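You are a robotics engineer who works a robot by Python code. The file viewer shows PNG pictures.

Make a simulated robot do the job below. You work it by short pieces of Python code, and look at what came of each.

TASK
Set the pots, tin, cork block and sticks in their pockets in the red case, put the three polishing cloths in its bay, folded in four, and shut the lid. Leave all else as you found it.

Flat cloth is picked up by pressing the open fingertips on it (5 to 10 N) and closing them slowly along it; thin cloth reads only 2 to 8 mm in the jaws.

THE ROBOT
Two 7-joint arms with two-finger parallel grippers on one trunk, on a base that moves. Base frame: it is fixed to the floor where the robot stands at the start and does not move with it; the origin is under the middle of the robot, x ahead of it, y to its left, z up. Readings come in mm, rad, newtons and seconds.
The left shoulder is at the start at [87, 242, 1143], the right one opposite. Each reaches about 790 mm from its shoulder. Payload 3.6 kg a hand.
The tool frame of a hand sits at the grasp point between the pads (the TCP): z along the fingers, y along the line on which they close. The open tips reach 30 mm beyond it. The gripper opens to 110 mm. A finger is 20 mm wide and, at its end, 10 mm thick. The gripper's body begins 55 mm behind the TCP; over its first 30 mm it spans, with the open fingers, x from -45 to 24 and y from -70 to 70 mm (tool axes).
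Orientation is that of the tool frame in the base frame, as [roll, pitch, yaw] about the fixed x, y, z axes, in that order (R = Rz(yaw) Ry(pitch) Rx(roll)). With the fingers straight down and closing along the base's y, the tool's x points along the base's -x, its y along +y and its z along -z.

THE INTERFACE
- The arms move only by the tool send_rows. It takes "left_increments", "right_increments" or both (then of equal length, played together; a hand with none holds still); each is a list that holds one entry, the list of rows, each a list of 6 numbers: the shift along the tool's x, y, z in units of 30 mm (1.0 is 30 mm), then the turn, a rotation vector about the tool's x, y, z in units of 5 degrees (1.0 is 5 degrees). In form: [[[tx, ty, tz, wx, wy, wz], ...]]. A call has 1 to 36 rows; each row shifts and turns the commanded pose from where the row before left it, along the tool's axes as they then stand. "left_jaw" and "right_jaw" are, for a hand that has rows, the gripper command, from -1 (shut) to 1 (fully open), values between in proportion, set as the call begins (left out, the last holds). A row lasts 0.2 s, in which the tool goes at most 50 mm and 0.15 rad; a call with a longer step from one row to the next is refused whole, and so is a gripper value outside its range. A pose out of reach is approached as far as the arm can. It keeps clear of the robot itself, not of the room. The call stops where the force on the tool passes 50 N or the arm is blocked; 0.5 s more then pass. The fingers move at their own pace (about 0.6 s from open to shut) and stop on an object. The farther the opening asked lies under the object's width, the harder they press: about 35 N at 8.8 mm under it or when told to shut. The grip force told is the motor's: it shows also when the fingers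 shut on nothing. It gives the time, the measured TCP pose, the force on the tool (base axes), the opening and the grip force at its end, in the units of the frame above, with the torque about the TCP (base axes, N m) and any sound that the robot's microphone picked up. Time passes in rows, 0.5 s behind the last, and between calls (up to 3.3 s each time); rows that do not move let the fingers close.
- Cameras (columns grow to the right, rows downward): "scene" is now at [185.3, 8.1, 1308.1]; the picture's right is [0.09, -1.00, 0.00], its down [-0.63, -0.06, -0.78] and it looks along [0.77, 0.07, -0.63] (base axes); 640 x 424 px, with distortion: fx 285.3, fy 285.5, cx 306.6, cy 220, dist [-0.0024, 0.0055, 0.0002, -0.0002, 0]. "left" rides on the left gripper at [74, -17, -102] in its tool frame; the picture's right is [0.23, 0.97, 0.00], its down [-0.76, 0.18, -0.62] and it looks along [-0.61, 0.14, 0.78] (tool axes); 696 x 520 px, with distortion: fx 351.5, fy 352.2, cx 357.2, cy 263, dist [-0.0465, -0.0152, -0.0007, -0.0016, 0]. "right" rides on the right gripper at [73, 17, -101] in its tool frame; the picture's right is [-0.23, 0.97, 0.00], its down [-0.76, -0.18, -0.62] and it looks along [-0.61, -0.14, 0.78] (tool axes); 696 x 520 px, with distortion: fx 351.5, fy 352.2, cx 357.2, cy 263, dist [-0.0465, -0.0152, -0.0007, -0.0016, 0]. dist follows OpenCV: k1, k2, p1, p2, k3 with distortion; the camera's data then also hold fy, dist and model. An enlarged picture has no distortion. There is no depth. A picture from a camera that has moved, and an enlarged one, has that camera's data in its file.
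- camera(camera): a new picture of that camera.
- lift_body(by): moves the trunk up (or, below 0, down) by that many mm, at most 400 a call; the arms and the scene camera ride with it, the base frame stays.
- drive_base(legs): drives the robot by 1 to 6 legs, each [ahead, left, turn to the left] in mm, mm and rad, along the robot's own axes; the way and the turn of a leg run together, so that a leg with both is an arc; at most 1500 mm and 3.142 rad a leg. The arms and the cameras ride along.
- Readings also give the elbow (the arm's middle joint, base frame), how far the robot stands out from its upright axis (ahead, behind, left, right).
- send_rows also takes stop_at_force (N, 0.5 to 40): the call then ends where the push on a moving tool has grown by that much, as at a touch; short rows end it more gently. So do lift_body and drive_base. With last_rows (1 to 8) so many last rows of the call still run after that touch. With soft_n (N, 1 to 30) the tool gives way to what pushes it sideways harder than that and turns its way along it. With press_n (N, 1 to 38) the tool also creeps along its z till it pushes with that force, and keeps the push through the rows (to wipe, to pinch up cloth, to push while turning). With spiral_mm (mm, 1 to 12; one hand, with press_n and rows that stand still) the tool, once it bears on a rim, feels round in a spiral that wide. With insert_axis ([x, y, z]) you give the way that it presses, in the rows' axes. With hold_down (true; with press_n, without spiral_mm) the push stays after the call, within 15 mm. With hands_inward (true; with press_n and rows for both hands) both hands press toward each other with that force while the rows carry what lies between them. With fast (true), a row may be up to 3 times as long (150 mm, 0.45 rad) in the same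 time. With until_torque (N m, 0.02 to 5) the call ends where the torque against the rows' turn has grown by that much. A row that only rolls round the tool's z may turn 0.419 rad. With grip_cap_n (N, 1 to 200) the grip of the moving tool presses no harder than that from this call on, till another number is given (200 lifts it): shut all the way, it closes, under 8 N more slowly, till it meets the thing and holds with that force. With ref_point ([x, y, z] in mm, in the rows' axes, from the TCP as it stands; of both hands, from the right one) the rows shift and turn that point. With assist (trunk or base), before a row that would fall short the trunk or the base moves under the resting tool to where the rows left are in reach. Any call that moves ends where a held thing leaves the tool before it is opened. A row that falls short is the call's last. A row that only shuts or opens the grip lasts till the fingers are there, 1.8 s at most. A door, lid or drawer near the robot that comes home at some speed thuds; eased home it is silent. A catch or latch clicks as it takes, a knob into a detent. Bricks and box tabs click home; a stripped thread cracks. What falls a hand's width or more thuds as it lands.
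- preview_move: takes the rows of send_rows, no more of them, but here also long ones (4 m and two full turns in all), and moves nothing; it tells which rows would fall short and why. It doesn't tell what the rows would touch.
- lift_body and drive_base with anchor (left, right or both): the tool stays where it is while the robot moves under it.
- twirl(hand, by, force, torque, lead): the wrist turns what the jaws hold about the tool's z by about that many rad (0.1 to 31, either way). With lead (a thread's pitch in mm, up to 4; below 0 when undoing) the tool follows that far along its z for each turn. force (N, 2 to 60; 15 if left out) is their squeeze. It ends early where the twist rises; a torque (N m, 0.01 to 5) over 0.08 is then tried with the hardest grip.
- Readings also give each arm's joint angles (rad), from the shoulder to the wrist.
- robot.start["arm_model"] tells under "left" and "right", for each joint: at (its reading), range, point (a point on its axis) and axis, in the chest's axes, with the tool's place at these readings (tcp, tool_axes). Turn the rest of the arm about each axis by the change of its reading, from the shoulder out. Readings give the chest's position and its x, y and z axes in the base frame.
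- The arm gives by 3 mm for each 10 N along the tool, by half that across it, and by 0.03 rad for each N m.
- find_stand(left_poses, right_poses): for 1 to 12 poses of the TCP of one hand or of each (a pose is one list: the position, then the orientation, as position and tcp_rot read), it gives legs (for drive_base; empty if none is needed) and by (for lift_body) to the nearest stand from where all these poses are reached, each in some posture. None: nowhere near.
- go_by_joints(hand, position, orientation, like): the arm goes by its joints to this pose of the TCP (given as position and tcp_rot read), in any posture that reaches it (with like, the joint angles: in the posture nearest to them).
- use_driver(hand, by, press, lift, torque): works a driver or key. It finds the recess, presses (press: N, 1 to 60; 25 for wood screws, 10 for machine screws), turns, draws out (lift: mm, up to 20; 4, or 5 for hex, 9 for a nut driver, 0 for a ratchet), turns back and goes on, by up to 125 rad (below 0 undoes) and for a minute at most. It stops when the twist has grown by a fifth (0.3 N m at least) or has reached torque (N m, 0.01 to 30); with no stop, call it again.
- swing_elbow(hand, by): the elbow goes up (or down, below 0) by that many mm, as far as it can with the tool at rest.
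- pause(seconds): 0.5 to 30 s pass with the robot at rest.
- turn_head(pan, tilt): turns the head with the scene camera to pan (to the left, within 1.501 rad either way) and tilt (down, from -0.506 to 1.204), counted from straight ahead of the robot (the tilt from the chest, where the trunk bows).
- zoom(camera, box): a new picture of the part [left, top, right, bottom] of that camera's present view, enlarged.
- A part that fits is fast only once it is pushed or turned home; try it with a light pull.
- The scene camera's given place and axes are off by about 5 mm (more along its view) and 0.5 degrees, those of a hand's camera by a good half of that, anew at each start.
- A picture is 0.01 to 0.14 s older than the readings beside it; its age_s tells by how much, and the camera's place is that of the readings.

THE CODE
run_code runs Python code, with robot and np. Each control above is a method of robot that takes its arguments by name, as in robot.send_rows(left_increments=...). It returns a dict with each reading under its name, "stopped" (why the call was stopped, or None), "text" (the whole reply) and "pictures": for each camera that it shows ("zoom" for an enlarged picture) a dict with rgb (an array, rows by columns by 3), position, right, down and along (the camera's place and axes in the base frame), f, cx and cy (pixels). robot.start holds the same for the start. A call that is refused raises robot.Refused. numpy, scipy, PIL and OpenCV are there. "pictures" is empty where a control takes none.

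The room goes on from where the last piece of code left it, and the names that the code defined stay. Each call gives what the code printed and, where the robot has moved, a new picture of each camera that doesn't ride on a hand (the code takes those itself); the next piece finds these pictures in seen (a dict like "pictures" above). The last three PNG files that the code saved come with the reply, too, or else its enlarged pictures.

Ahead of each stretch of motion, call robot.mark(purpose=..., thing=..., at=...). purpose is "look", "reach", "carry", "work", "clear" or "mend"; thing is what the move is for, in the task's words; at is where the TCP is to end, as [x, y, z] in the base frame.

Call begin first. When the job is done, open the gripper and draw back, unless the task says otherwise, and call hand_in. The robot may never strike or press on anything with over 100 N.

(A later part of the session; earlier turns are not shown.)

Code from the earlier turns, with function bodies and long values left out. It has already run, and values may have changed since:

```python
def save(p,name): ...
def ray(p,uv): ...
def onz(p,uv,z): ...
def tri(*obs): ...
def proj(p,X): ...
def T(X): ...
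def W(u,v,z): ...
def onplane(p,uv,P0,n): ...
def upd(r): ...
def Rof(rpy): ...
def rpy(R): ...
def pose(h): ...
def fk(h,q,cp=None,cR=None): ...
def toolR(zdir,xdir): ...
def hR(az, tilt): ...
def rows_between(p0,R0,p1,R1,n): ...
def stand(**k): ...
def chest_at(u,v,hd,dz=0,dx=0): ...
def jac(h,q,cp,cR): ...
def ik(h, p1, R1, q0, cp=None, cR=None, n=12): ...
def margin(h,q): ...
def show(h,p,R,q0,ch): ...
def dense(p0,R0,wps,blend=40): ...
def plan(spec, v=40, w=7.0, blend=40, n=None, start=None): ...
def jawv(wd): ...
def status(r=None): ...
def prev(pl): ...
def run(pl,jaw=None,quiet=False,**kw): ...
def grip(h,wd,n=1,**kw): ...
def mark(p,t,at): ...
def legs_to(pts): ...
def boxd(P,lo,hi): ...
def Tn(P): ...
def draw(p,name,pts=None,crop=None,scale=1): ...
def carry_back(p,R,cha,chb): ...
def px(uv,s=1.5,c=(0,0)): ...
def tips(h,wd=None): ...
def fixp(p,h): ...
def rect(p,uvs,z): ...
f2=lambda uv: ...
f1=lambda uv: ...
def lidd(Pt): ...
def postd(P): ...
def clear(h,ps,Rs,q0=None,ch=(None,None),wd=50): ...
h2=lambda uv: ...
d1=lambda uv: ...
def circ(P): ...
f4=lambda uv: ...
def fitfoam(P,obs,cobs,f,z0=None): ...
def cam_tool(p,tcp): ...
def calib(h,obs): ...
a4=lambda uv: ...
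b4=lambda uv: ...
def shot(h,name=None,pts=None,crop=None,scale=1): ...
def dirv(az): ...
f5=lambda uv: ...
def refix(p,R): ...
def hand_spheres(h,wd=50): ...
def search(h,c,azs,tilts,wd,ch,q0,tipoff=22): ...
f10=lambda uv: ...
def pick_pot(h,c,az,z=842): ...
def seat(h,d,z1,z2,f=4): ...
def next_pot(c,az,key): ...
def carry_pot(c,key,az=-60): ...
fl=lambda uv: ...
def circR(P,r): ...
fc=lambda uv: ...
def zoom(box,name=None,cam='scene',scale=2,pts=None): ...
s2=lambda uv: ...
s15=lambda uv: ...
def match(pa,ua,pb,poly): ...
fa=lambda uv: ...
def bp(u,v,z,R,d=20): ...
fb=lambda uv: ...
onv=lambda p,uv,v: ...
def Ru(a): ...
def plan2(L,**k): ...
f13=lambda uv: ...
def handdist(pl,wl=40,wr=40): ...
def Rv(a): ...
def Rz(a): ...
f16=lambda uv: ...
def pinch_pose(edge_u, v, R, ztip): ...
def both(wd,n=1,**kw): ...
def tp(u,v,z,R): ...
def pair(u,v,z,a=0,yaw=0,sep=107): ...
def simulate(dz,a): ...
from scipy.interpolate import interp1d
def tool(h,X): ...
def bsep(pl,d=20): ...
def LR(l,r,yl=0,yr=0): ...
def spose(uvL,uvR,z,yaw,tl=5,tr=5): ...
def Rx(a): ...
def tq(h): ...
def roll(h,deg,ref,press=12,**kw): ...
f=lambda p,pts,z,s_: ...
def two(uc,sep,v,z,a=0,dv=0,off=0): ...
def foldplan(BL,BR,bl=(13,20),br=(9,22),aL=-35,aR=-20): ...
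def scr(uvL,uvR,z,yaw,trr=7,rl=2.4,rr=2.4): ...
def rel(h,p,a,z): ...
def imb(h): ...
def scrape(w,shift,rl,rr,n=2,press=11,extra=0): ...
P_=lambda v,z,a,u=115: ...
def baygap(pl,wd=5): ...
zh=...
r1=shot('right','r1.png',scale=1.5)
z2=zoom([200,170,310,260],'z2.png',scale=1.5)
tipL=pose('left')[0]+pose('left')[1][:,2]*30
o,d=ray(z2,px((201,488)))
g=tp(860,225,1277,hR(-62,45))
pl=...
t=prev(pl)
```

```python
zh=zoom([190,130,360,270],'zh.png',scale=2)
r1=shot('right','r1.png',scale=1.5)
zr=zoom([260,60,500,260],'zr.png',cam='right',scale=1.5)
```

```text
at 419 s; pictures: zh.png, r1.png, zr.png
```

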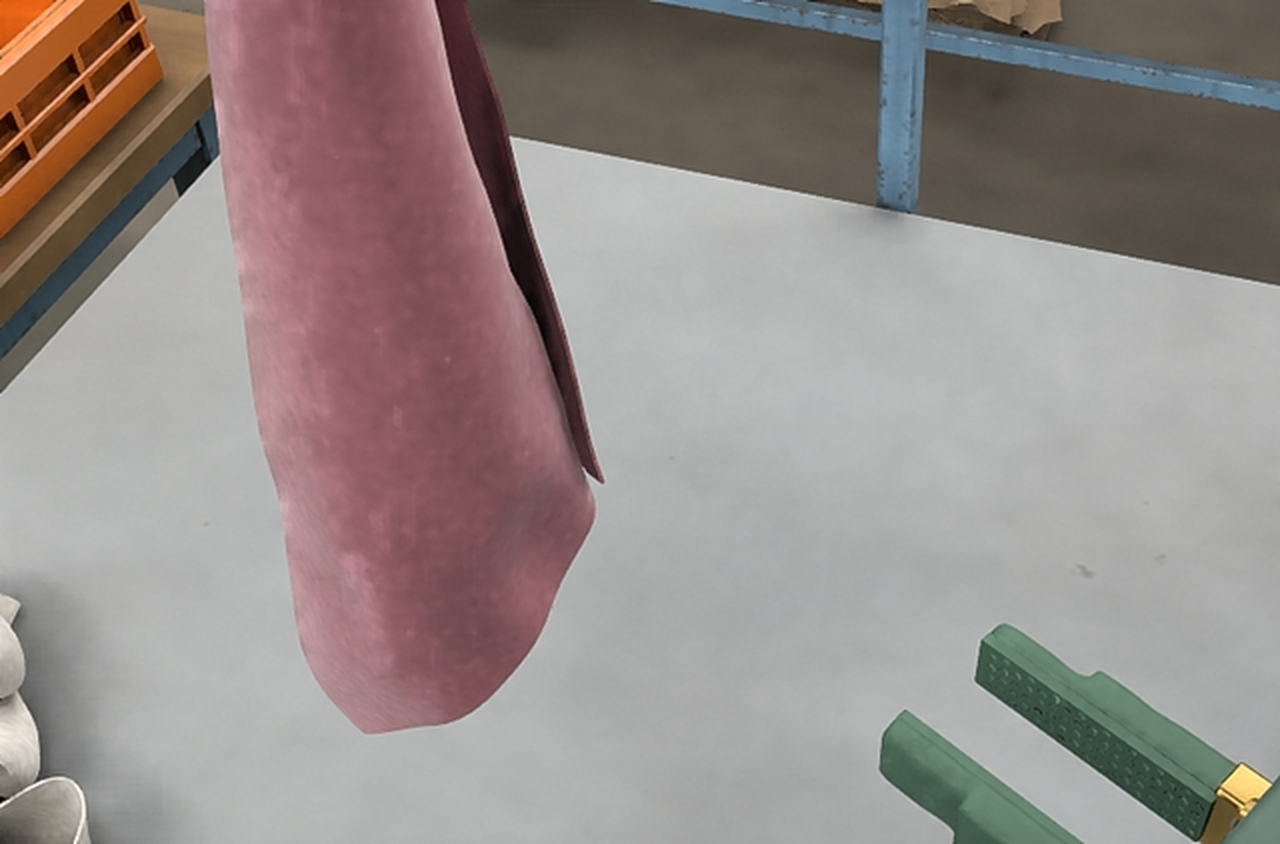

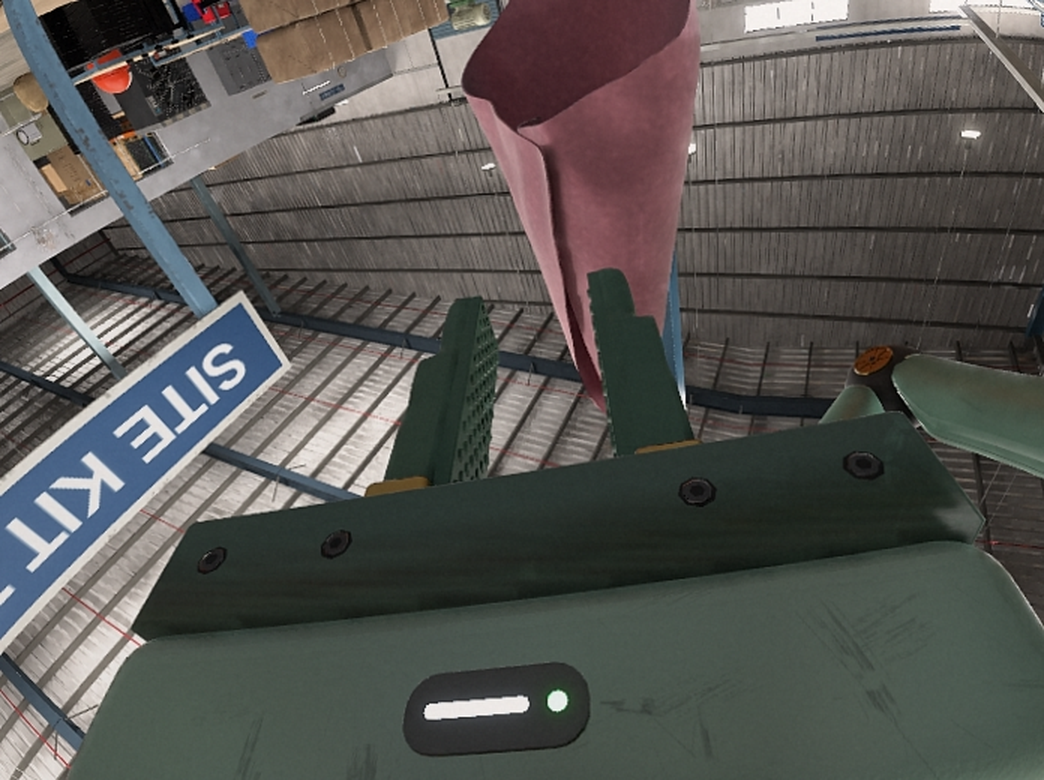

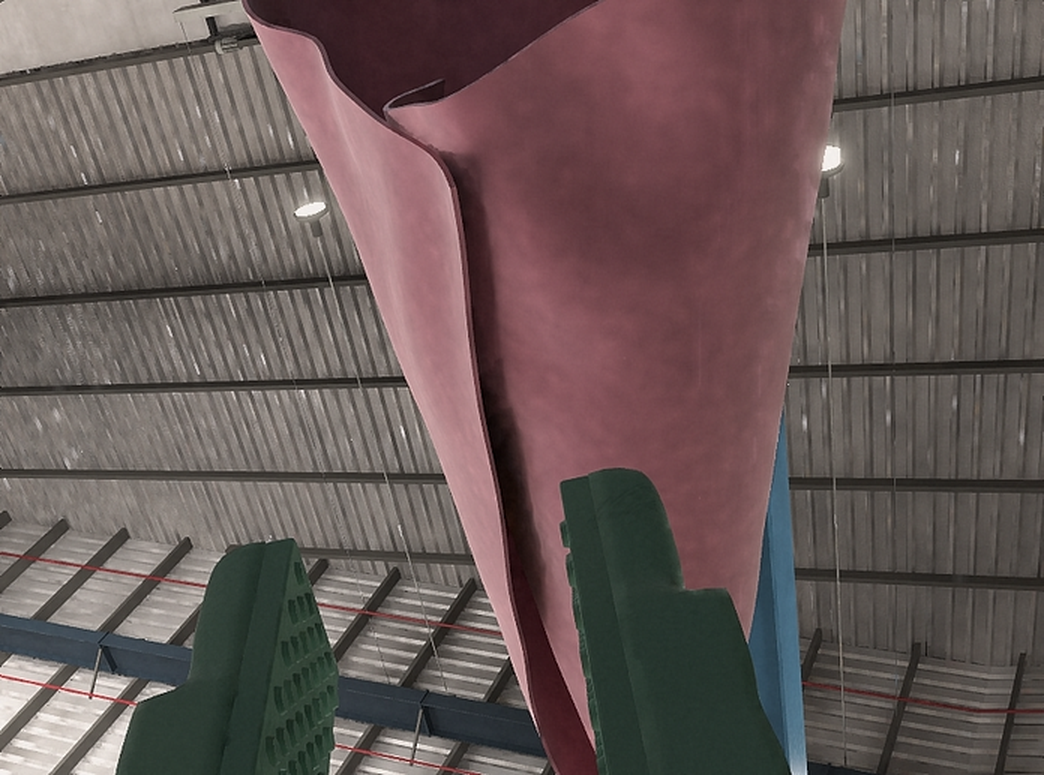

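```python
zh=zoom([235,165,305,225],'zh.png',scale=1.5)
zr=zoom([295,45,415,145],'zr.png',cam='right',scale=1.5)
zh2=zoom([235,165,305,225],'zh2.png',scale=1.5)
```

```text
at 419 s; pictures: zh.png, zr.png, zh2.png
```

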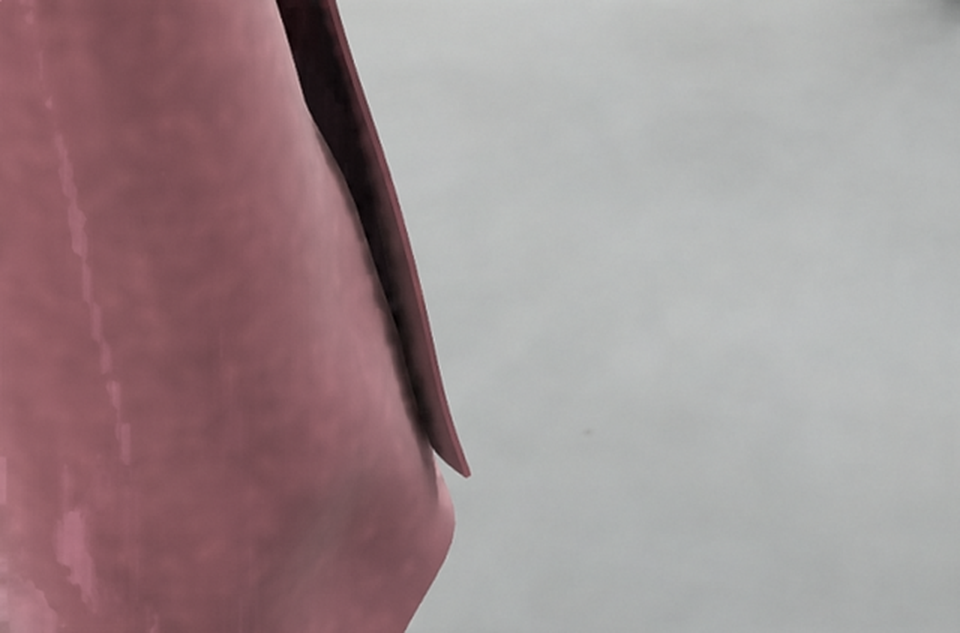

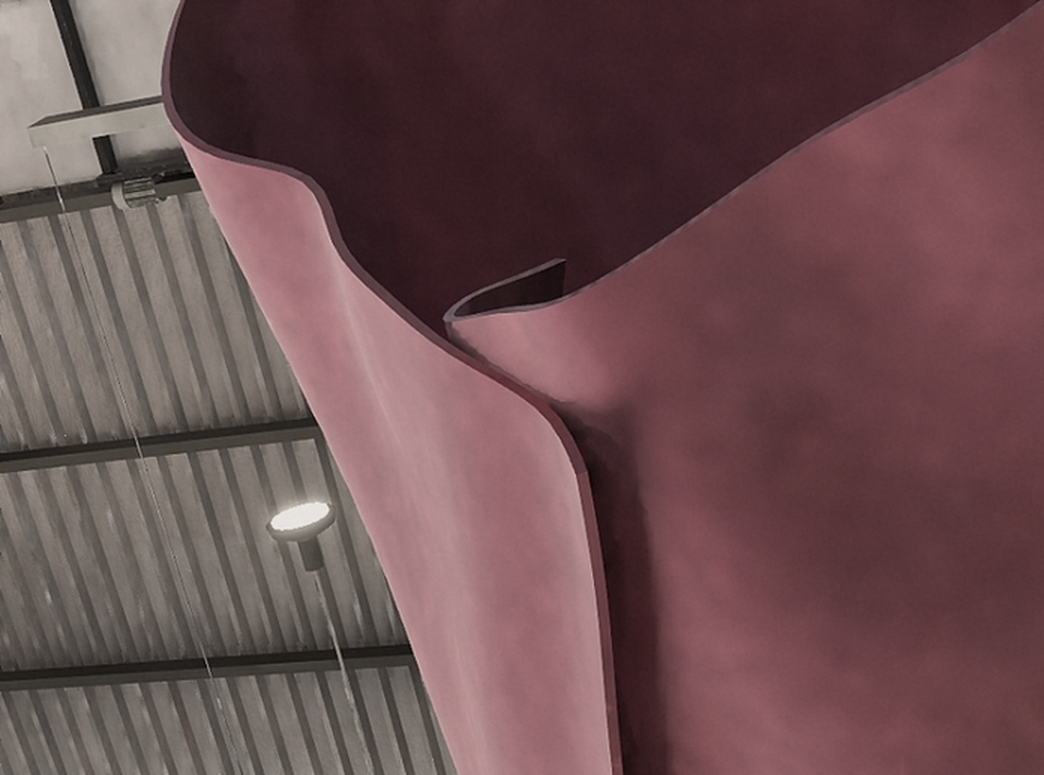

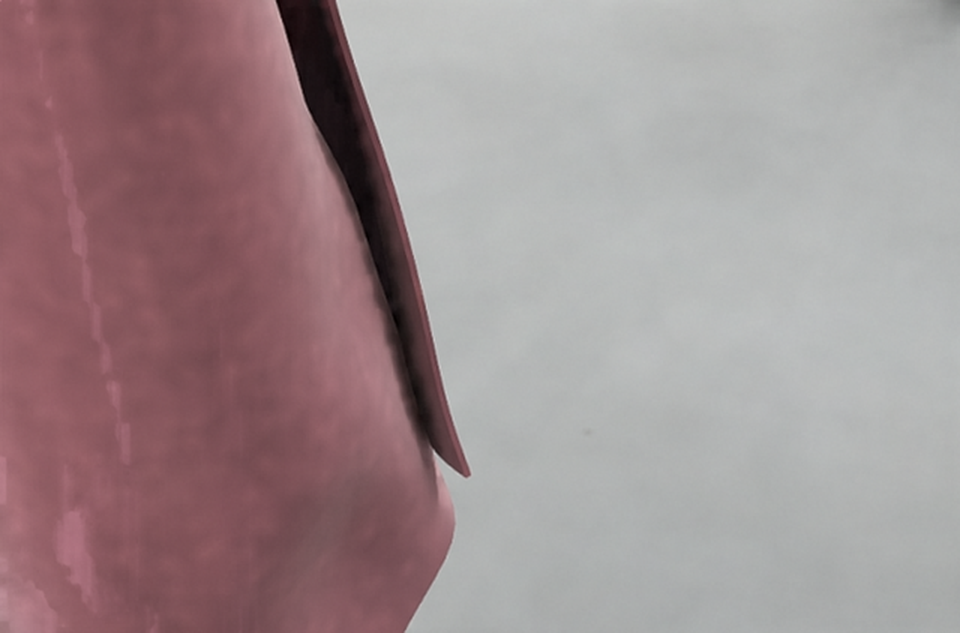

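```python
X,e=tri((zr,px((583,473))),(zh,px((468,475)))); print('D',T(X).round(1),e,tool('right',X))
tipL=pose('left')[0]+pose('left')[1][:,2]*30; print(T(tipL).round(),np.linalg.norm(X-tipL))
eh=np.array([(468,475),(450,420),(428,320),(405,220),(375,120),(337,0)],float)
fe=interp1d(np.linspace(0,1,len(eh)),eh,axis=0)
for a in [(598,560),(610,660),(617,770)]:
    best=min(((sum(tri((zr,px(a)),(zh,px(fe(t))))[1]),t) for t in np.linspace(0,1,201)))
    Xe,e=tri((zr,px(a)),(zh,px(fe(best[1])))); print(a,T(Xe).round(1),e)
zD=X[2]
print('D wing lower edge',[f(zr,[a],z,1.5)[0] for a,z in [((565,430),zD),((540,402),zD-1),((490,368),zD-2),((440,335),zD-3),((345,250),zD-7),((315,185),zD-10)]])
for z in (zD,zD-8): print('other wing',z,f(zr,[(565,262),(447,322),(560,298),(660,238),(800,145)],z,1.5))
X3,e=tri((zr,px((560,298))),(zh,px((452,540)))); print(T(X3).round(),e)
print('head silhouette of other wing',[f(zh,[a],z,1.5)[0] for a,z in [((455,520),zD-5),((440,560),zD-5),((405,630),zD-10),((435,455),zD+5),((410,380),zD+20)]])
```

```text
D [ 795.   232.7 1020.2] [1.2, 1.2] [ 10.2   6.6 162.4]
[ 860.  226. 1277.] 265.4540514093109
(598, 560) [ 800.8  228.1 1031.3] [0.0, 0.0]
(610, 660) [ 802.6  226.2 1042.3] [0.0, 0.0]
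(617, 770) [ 805.5  222.7 1055.6] [0.0, 0.0]
D wing lower edge [[806, 225], [813, 219], [823, 209], [834, 197], [860, 173], [881, 158]]
other wing 1020.2301592994004 [[869, 197], [850, 189], [854, 203], [874, 207], [909, 212]]
other wing 1012.2301592994004 [[836, 213], [819, 207], [823, 219], [840, 223], [872, 227]]
[ 798.  234. 1005.] [2.4, 2.4]
head silhouette of other wing [[796, 240], [795, 250], [796, 262], [800, 235], [804, 233]]
at 419 s; pictures: none, as the robot has not moved
```

```python
for az in (-398,-394,-390):
    RG=hR(az,96); G=W(813.5,217.5,1031); pre=G-RG[:,2]*(30+55)
    pl2=plan({'right':[(pre,RG),(G-RG[:,2]*30,RG)]}); t=prev(pl2); print(az,t[:200]); print(clear('right',pl2['right']['p'],pl2['right']['R']).round(2))
    if t.startswith('every'): break
if t.startswith('every'):
    pl=plan({'right':[(pre,RG)]},v=30)
    r=run(pl,jaw={'right':20})
    zh=zoom([235,165,325,245],'zh.png',scale=1.5)
    zr=zoom([290,110,450,270],'zr.png',cam='right',scale=1.5)
```

```text
-398 right hand would fall short: row 4, 5 (row 4: the arm would meet the robot's body; short by 9.0 mm and 0.0 rad; another posture of the arm reaches the last pose; with assist the robot looks for a plac
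right lid/hand 316 lid/arm 352 case 146 table 105 post 416 | J2 margin 0.19 err 0
[ 0.28 -0.21 -0.75  1.57 -2.55  0.25  2.42]
-394 every row is in reach
right lid/hand 316 lid/arm 352 case 146 table 105 post 415 | J2 margin 0.26 err 0
[ 0.36 -0.14 -0.81  1.56 -2.41  0.25  2.41]
left T [ 850.6  244.3 1298.6] F [-0.4, -0.4, 0.3] w 2.0 g 21.3 q [2.23, 0.86, -1.53, 2.18, 2.27, -2.42, 2.57] elb [1058.  445. 1370.]
right T [ 742.1  264.2 1022.3] F [-1.2, 1.6, 0.6] w 19.8 g 0.0 q [0.24, -0.02, -0.78, 1.77, -2.43, 0.3, 2.4] elb [382. 568. 943.]
base [595. 689.] -89.9 chest [1007.6, 819.4, 1250.2]
>> right joints allow a turn about the tool's z of: [0.349, -5.934]
at 421 s; pictures: scene, zh.png, zr.png
```

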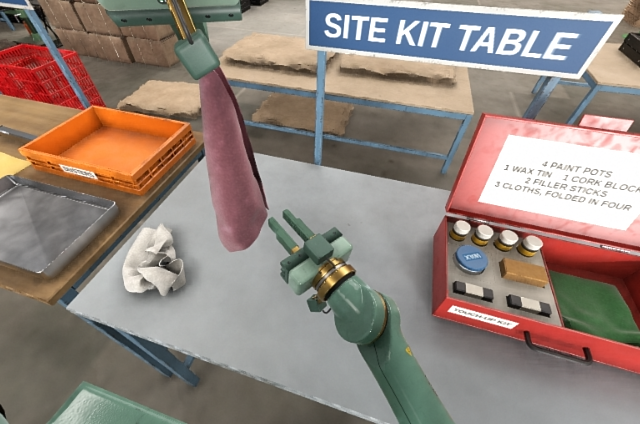

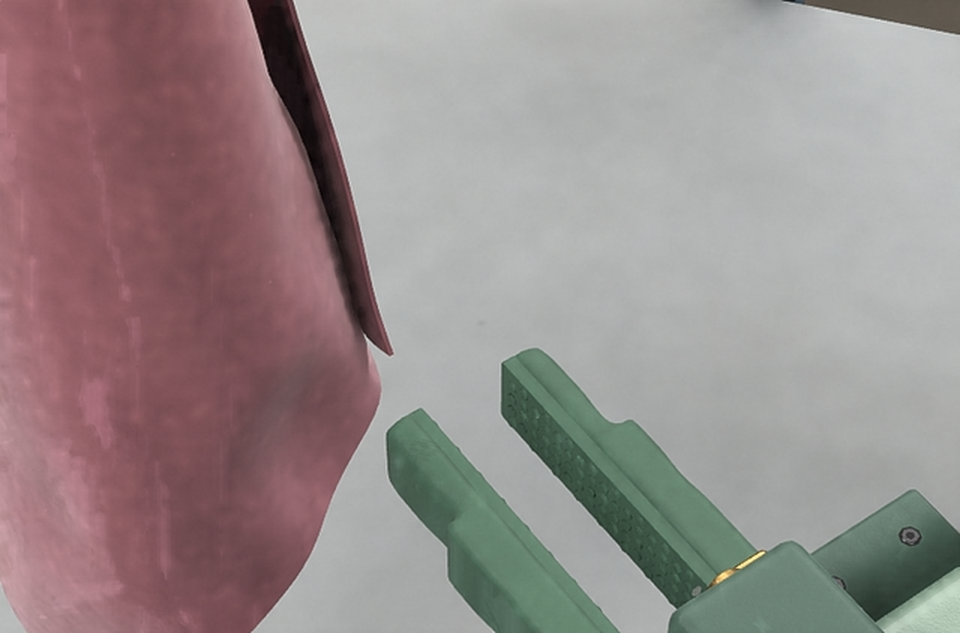

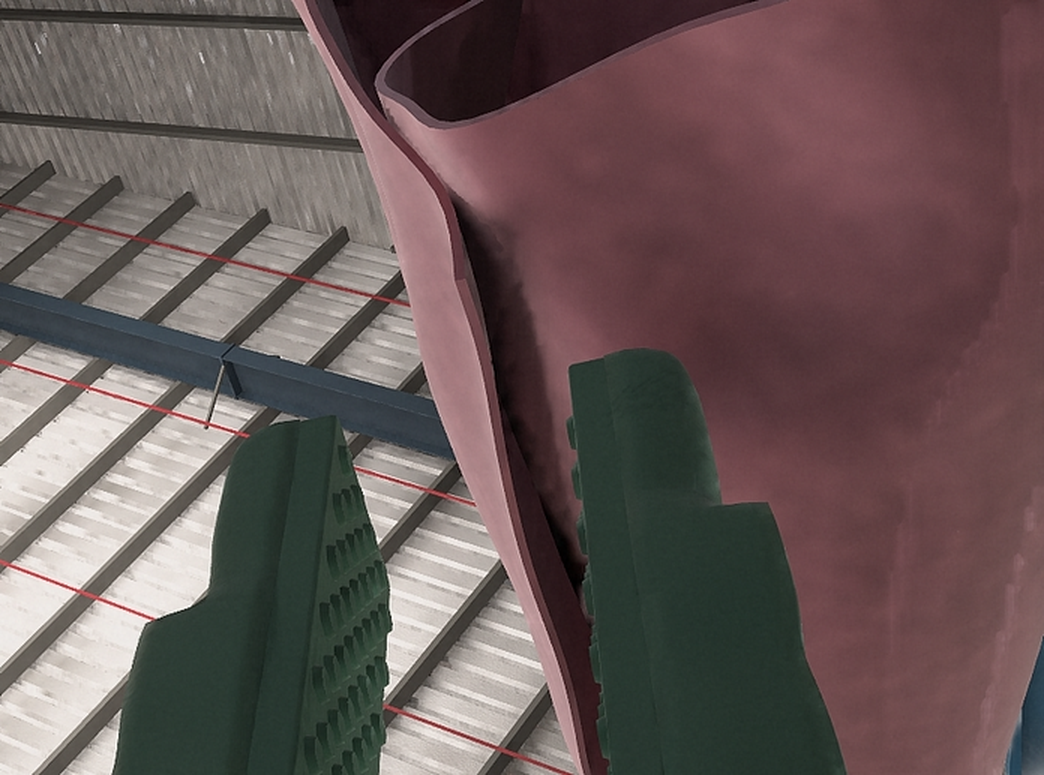

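```python
pR,RRc=pose('right')
X,e=tri((zr,px((461,280))),(zh,px((391,354)))); print('D',tool('right',X),e)
Xf,e=tri((zr,px((334,417))),(zh,px((501,413)))); print('finger (true 10,-9.9,30)',tool('right',Xf),e)
zr_old=None
eh=np.array([(391,354),(378,315),(362,245),(345,170),(322,90),(295,0)],float)
fe=interp1d(np.linspace(0,1,len(eh)),eh,axis=0)
for a in [(487,370),(500,460),(535,620)]:
    best=min(((sum(tri((zr,px(a)),(zh,px(fe(t))))[1]),t) for t in np.linspace(0,1,201)))
    Xe,e=tri((zr,px(a)),(zh,px(fe(best[1])))); print(a,tool('right',Xe),e)
xD=tool('right',X)[0]
for n,pts,dx in [('D wing',[(452,225),(437,185),(400,140),(360,95),(320,30)],2),('other wing',[(380,85),(440,125),(520,103),(620,52),(750,3)],8)]:
    print(n,[tool('right',onplane(zr,px(a),pR+RRc[:,0]*(xD+dx),RRc[:,0])).tolist() for a in pts])
```

```text
D [ 8.   2.9 60.6] [1.9, 1.9]
finger (true 10,-9.9,30) [ 9.6 -8.7 32.7] [2.1, 2.1]
(487, 370) [-12.1  -0.2  79.1] [0.0, 0.0]
(500, 460) [-28.8  -2.   87.2] [0.0, 0.0]
(535, 620) [-65.   -3.5 102.9] [0.7, 0.7]
D wing [[10.0, 0.7, 69.4], [10.0, -1.1, 82.3], [10.0, -5.9, 100.4], [10.0, -11.9, 121.8], [10.0, -19.8, 157.7]]
other wing [[16.0, -7.0, 103.5], [16.0, 0.7, 83.8], [16.0, 9.9, 84.9], [16.0, 22.0, 94.3], [16.0, 37.9, 100.9]]
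at 421 s; pictures: none, as the robot has not moved
```

```python
tgt=pR+RRc@np.array([-1,-1.5,58])
pl=plan({'right':[(tgt,RRc)]},v=18)
assert prev(pl).startswith('every')
mark('reach','pink polishing cloth, second corner',tgt)
r=run(pl,jaw={'right':15},quiet=True)
zr0=zoom([290,130,450,290],'zr0.png',cam='right',scale=1.5)
r=grip('right',0,1); status(r)
zr=zoom([290,130,450,290],'zr.png',cam='right',scale=1.5)
zh=zoom([225,155,315,235],'zh.png',scale=1.5)
```

```text
left T [ 850.6  244.3 1298.6] F [-0.2, -0.2, 0.5] w 2.0 g 21.4 q [2.23, 0.86, -1.53, 2.18, 2.27, -2.42, 2.57] elb [1058.  445. 1370.]
right T [ 789.6  231.3 1028.9] F [-1.1, 1.8, 0.5] w 2.0 g 20.9 q [0.38, -0.14, -0.81, 1.55, -2.43, 0.25, 2.44] elb [422. 529. 960.]
base [595. 689.] -89.9 chest [1007.4, 819.4, 1250.1]
>> right joints allow a turn about the tool's z of: [0.0, -5.934]
at 425 s; pictures: scene, zr0.png, zr.png, zh.png
```

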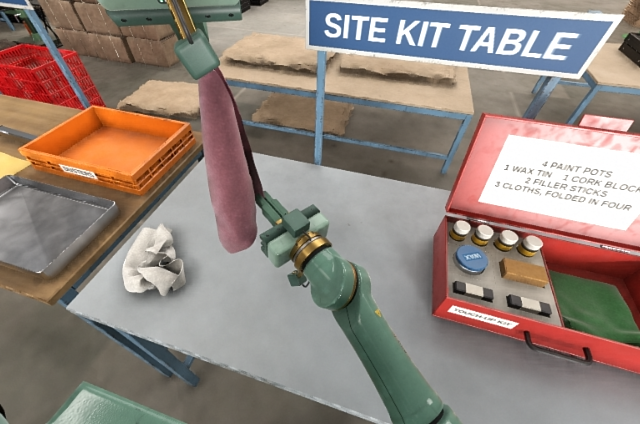

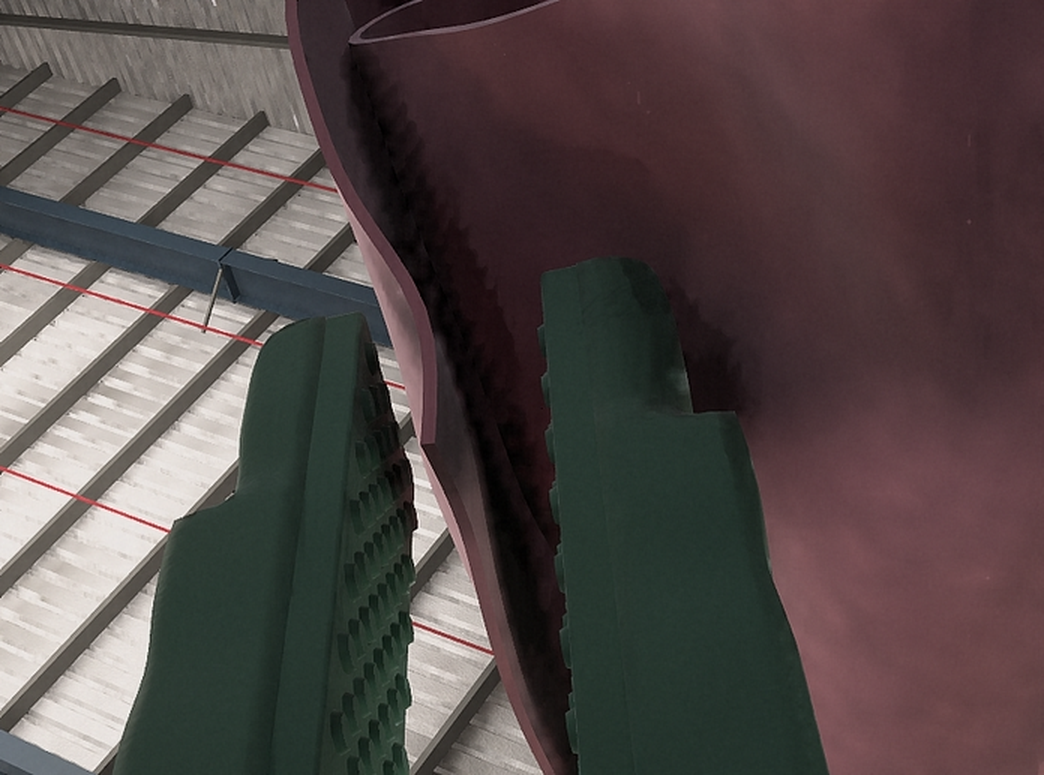

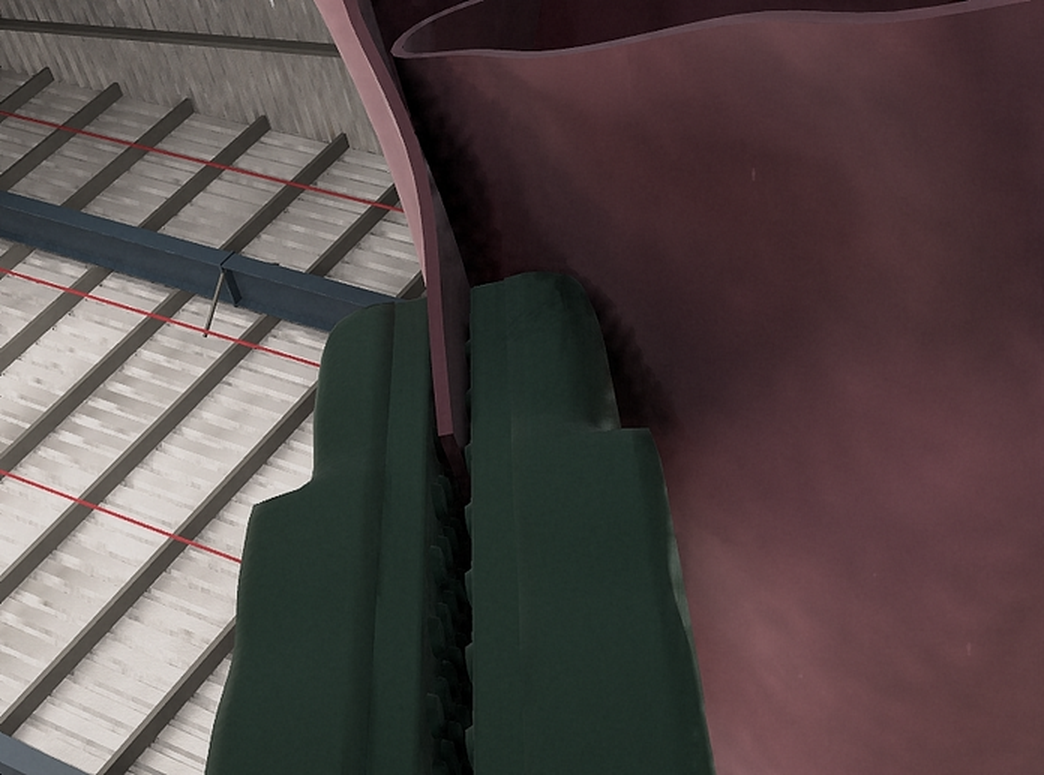

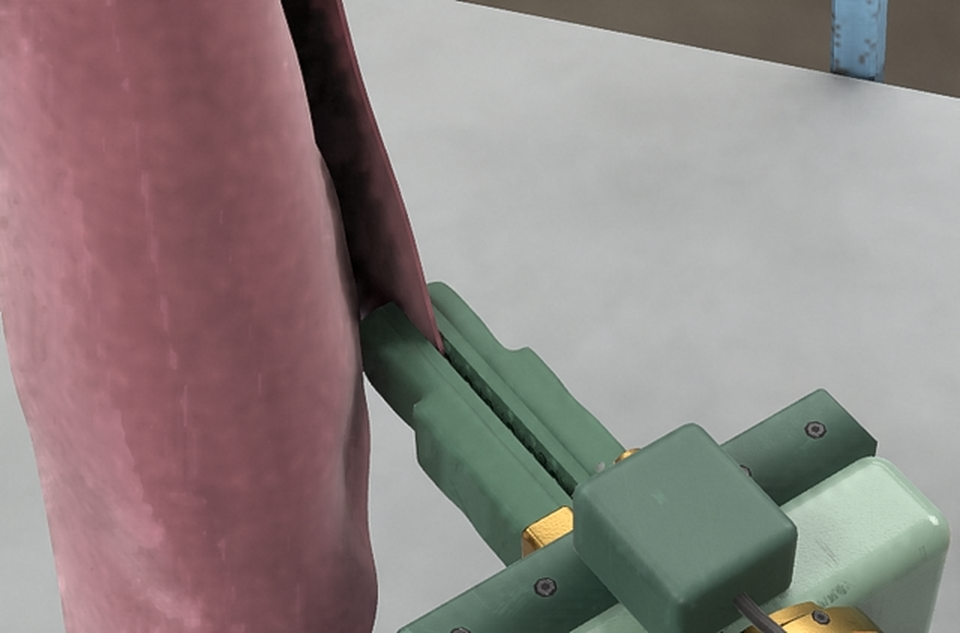

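```python
RL=hR(-180,45); RR=hR(-360,22)
goal=two(684,262,285,1112)
mid=(bp(838,255,1205,hR(-125,45)),bp(672,258,1050,hR(-372,62)))
pl=plan2([mid,goal],w=7,blend=80)
t=prev(pl); print(len(pl['left']['rows']),t[:300],bsep(pl),handdist(pl,5,5))
for h in('left','right'): print(clear(h,pl[h]['p'],pl[h]['R'],wd=5).round(2))
if t.startswith('every'):
    mark('work','pink polishing cloth',goal[1][0])
    r=run(pl)
    zh=zoom([190,130,430,350],'zh.png',scale=2)
    l1=shot('left','l1.png',scale=1); r1=shot('right','r1.png',scale=1)
```

```text
18 every row is in reach [259. 254. 247. 241. 236. 233. 230. 228. 227. 226. 225. 225. 226. 228.
 232. 238. 247. 257. 262.] 199
left lid/hand 496 lid/arm 595 case 434 table 304 post 444 | J4 margin 0.14 err 0
[ 1.17  1.24 -0.94  2.02  2.52 -1.49 -0.45]
right lid/hand 298 lid/arm 320 case 171 table 111 post 406 | J5 margin 0.26 err 0
[ 1.37  0.52 -1.02  2.01 -2.27  2.03  2.31]
left T [ 828.1  285.  1125.9] F [-1.9, -0.1, 0.9] w 2.0 g 21.3 q [1.15, 1.23, -0.92, 2.02, 2.52, -1.49, -0.45] elb [1127.  516. 1202.]
right T [ 545.4  285.3 1129.9] F [-0.7, 1.6, 0.9] w 2.0 g 21.3 q [1.36, 0.52, -1.01, 2.02, -2.27, 2.04, 2.31] elb [ 224.  357. 1178.]
base [595. 689.] -89.9 chest [1007.3, 819.4, 1250.4]
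>> left joints allow a turn about the tool's z of: [3.491, -3.665]
>> right joints allow a turn about the tool's z of: [1.047, -5.411]
at 431 s; pictures: scene, zh.png, l1.png, r1.png
```

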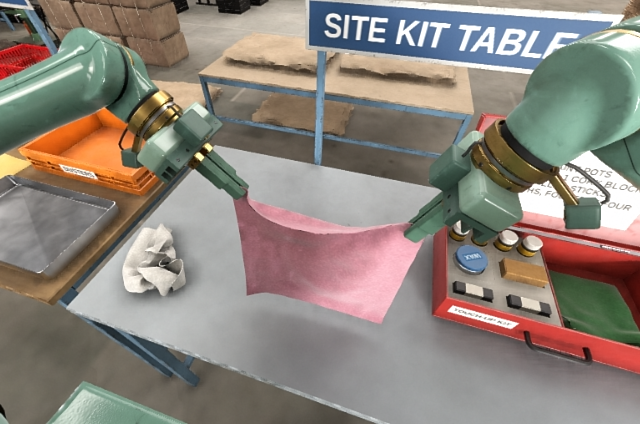

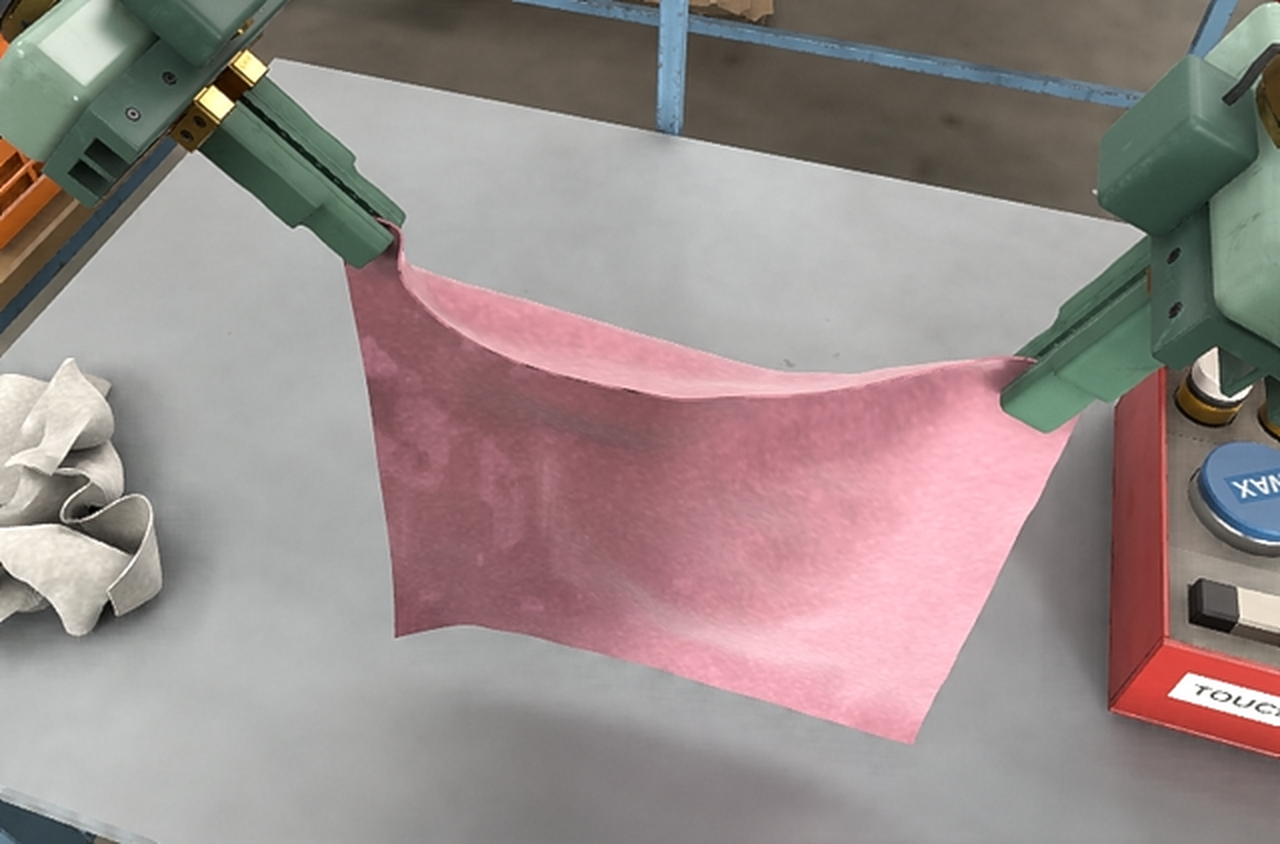

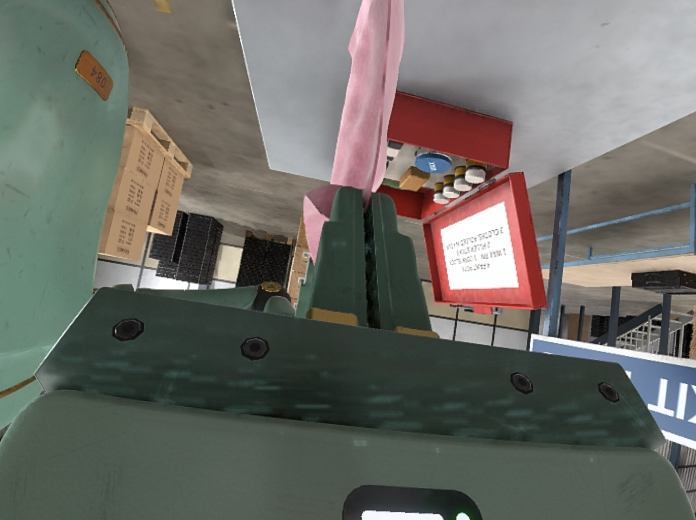

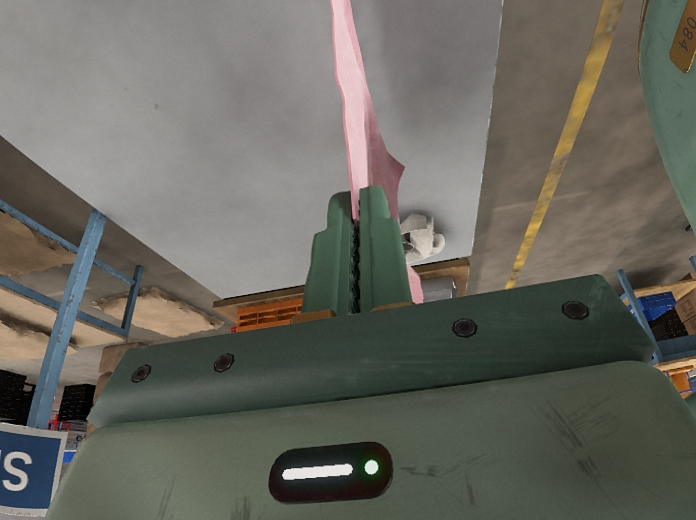

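```python
print([T(onv(zh,px(a,2),v)).round().tolist() for a,v in [((396,636),310),((914,743),285),((680,398),310)]])
wp=[two(684,273,268,1080,0),two(684,274,226,1038,0),two(684,274,140,940,0)]
pl=plan2(wp,v=28,w=7,blend=30)
t=prev(pl); print(len(pl['left']['rows']),t[:300],bsep(pl))
if t.startswith('every'):
    mark('work','pink polishing cloth, first fold',wp[-1][1][0])
    r=run(pl)
    zh=zoom([210,150,430,350],'zh.png',scale=2)
```

```text
[[843.0, 310.0, 798.0], [542.0, 285.0, 804.0], [679.0, 310.0, 1086.0]]
10 every row is in reach [261. 266. 272. 273. 274. 274. 274. 274. 274. 274. 274.]
left T [836.7 139.  955. ] F [-2.1, 0.3, 0.7] w 2.0 g 21.7 q [1.06, 0.74, -1.01, 1.16, 2.35, -1.56, -0.93] elb [1032.  421. 1120.]
right T [538.5 140.4 958.1] F [-0.4, 1.5, 0.7] w 2.0 g 20.8 q [1.19, 0.35, -1.14, 1.29, -2.32, 1.66, 1.88] elb [ 275.  358. 1120.]
base [595. 689.] -89.9 chest [1007.3, 819.1, 1249.6]
>> left joints allow a turn about the tool's z of: [2.269, -4.189]
>> right joints allow a turn about the tool's z of: [1.396, -5.061]
at 433 s; pictures: scene, zh.png
```

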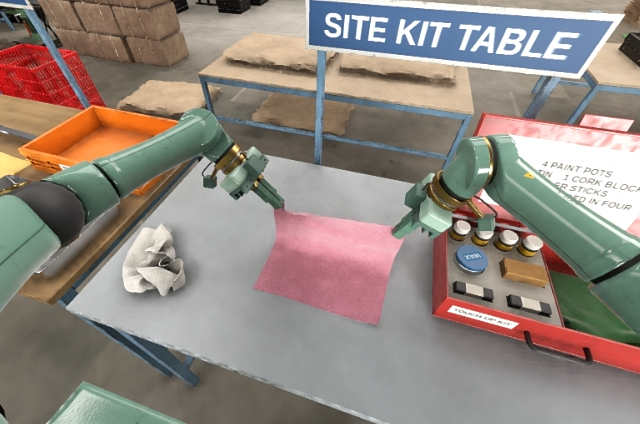

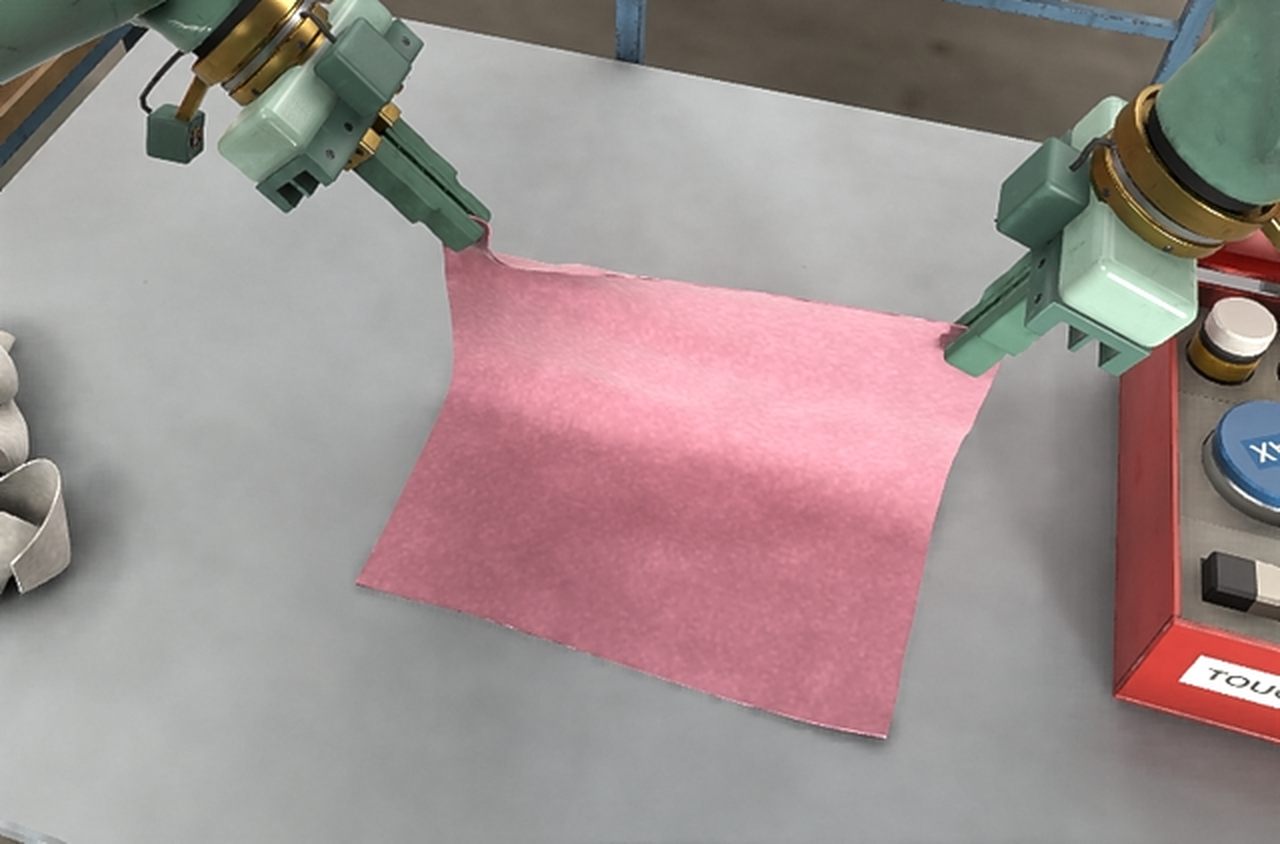

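```python
status()
zh=zoom([210,150,430,350],'zh.png',scale=2) if False else zh
cs=f(zh,[(357,583),(888,738)],799,2); print(cs)
```

```text
left T [836.7 139.  955. ] F [-2.1, 0.3, 0.7] w 2.0 g 21.7 q [1.06, 0.74, -1.01, 1.16, 2.35, -1.56, -0.93] elb [1032.  421. 1120.]
right T [538.5 140.4 958.1] F [-0.4, 1.5, 0.7] w 2.0 g 20.8 q [1.19, 0.35, -1.14, 1.29, -2.32, 1.66, 1.88] elb [ 275.  358. 1120.]
base [595. 689.] -89.9 chest [1007.3, 819.1, 1249.6]
[[836, 288], [546, 287]]
at 433 s; pictures: none, as the robot has not moved
```

```python
zh=zoom([210,150,430,350],'zh.png',scale=2)
BL=np.array(cs[0])-[4,0]; BR=np.array(cs[1])-[4,0]
wp=foldplan(BL.astype(float),BR.astype(float),bl=(13,19),br=(13,21))
pl=plan2(wp,v=24,blend=20)
print(bsep(pl)); print(prev(pl))
for h in pl: clear(h,pl[h]['p'],pl[h]['R'],wd=5)
print([ (T(x[0][0]).round(),T(x[1][0]).round()) for x in wp])
a=robot.camera(camera='left')['pictures']['left']; b=robot.camera(camera='right')['pictures']['right']
from PIL import Image
Image.fromarray(np.hstack([a['rgb'],b['rgb']])).save('hands.png')
```

```text
[277. 270. 264. 264. 264. 264. 264. 264. 264. 264.]
every row is in reach
left lid/hand 399 lid/arm 513 case 369 table 13 post 345 | J5 margin 0.51 err 0
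right lid/hand 129 lid/arm 164 case 52 table 14 post 281 | J5 margin -0.05 err 0
[(array([834., 157., 936.]), array([548., 154., 941.])), (array([833., 213., 907.]), array([548., 209., 911.])), (array([833., 257., 868.]), array([548., 252., 874.])), (array([833., 277., 836.]), array([548., 272., 841.]))]
at 434 s; pictures: scene, zh.png, hands.png
```

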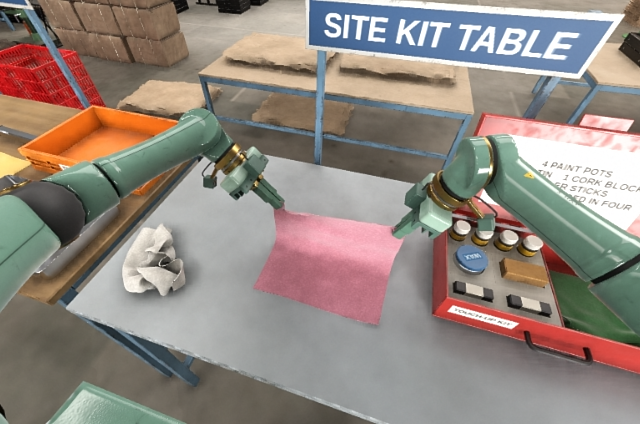

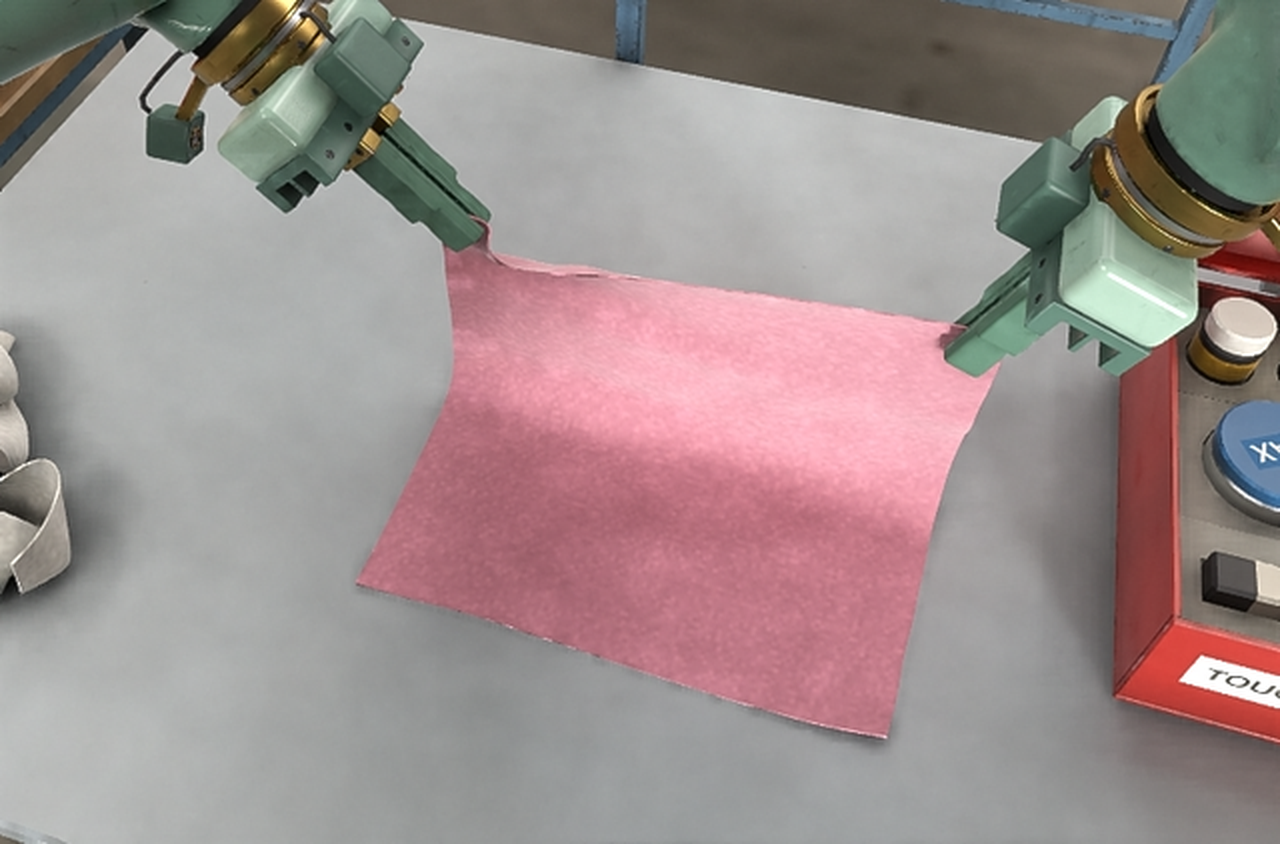

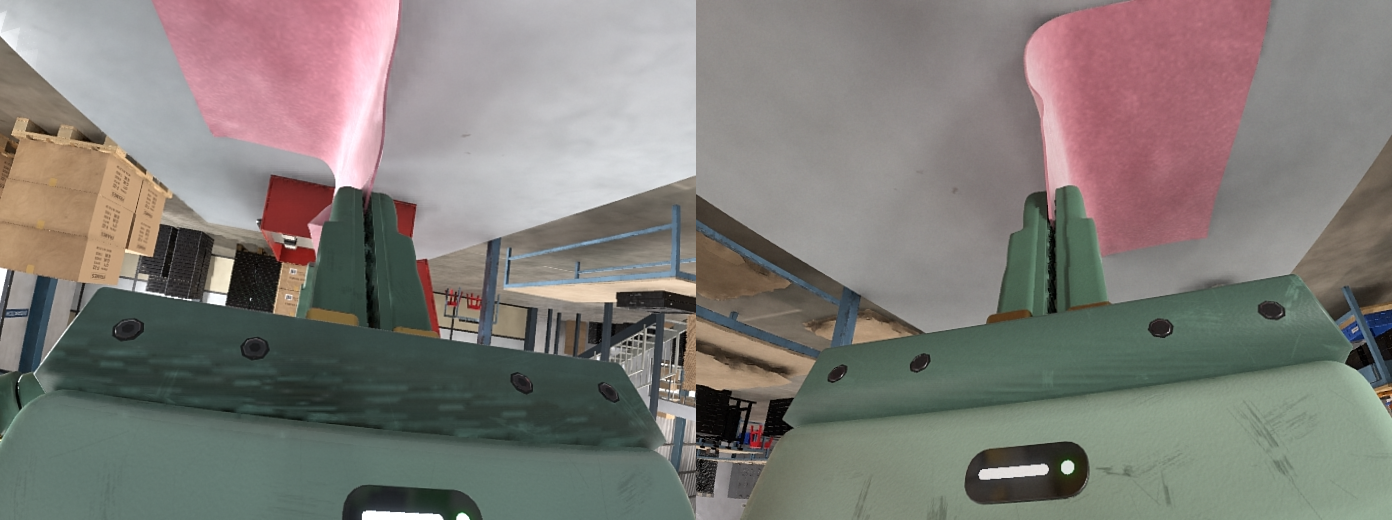

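```python
wp=foldplan(BL.astype(float),BR.astype(float),bl=(11,19),br=(11,21))
pl=plan2(wp,v=24,blend=20)
print(bsep(pl)); s=prev(pl); print(s)
assert s.startswith('every')
mark('work','pink polishing cloth',wp[-1][0][0])
run(pl)
z1=zoom([230,190,410,350],'z1.png',scale=2)
a=robot.camera(camera='left')['pictures']['left']; b=robot.camera(camera='right')['pictures']['right']
Image.fromarray(np.hstack([a['rgb'],b['rgb']])).save('hands.png')
```

```text
[277. 272. 268. 268. 268. 268. 268. 268. 268. 268.]
every row is in reach
left T [835.  276.8 836.2] F [-1.7, 0.3, 0.3] w 2.0 g 21.0 q [0.24, 1.0, -0.75, 1.75, 1.92, -0.56, -1.79] elb [1092.  586. 1069.]
right T [545.7 272.2 842.3] F [-1.0, 1.5, 0.4] w 2.0 g 21.2 q [0.82, 0.58, -1.35, 1.88, -2.86, 1.22, 2.46] elb [ 210.  445. 1045.]
base [595. 689.] -89.9 chest [1007.2, 819.5, 1250.5]
>> left joints allow a turn about the tool's z of: [1.222, -5.585]
>> right joints allow a turn about the tool's z of: [0.524, -6.283]
at 436 s; pictures: scene, z1.png, hands.png
```

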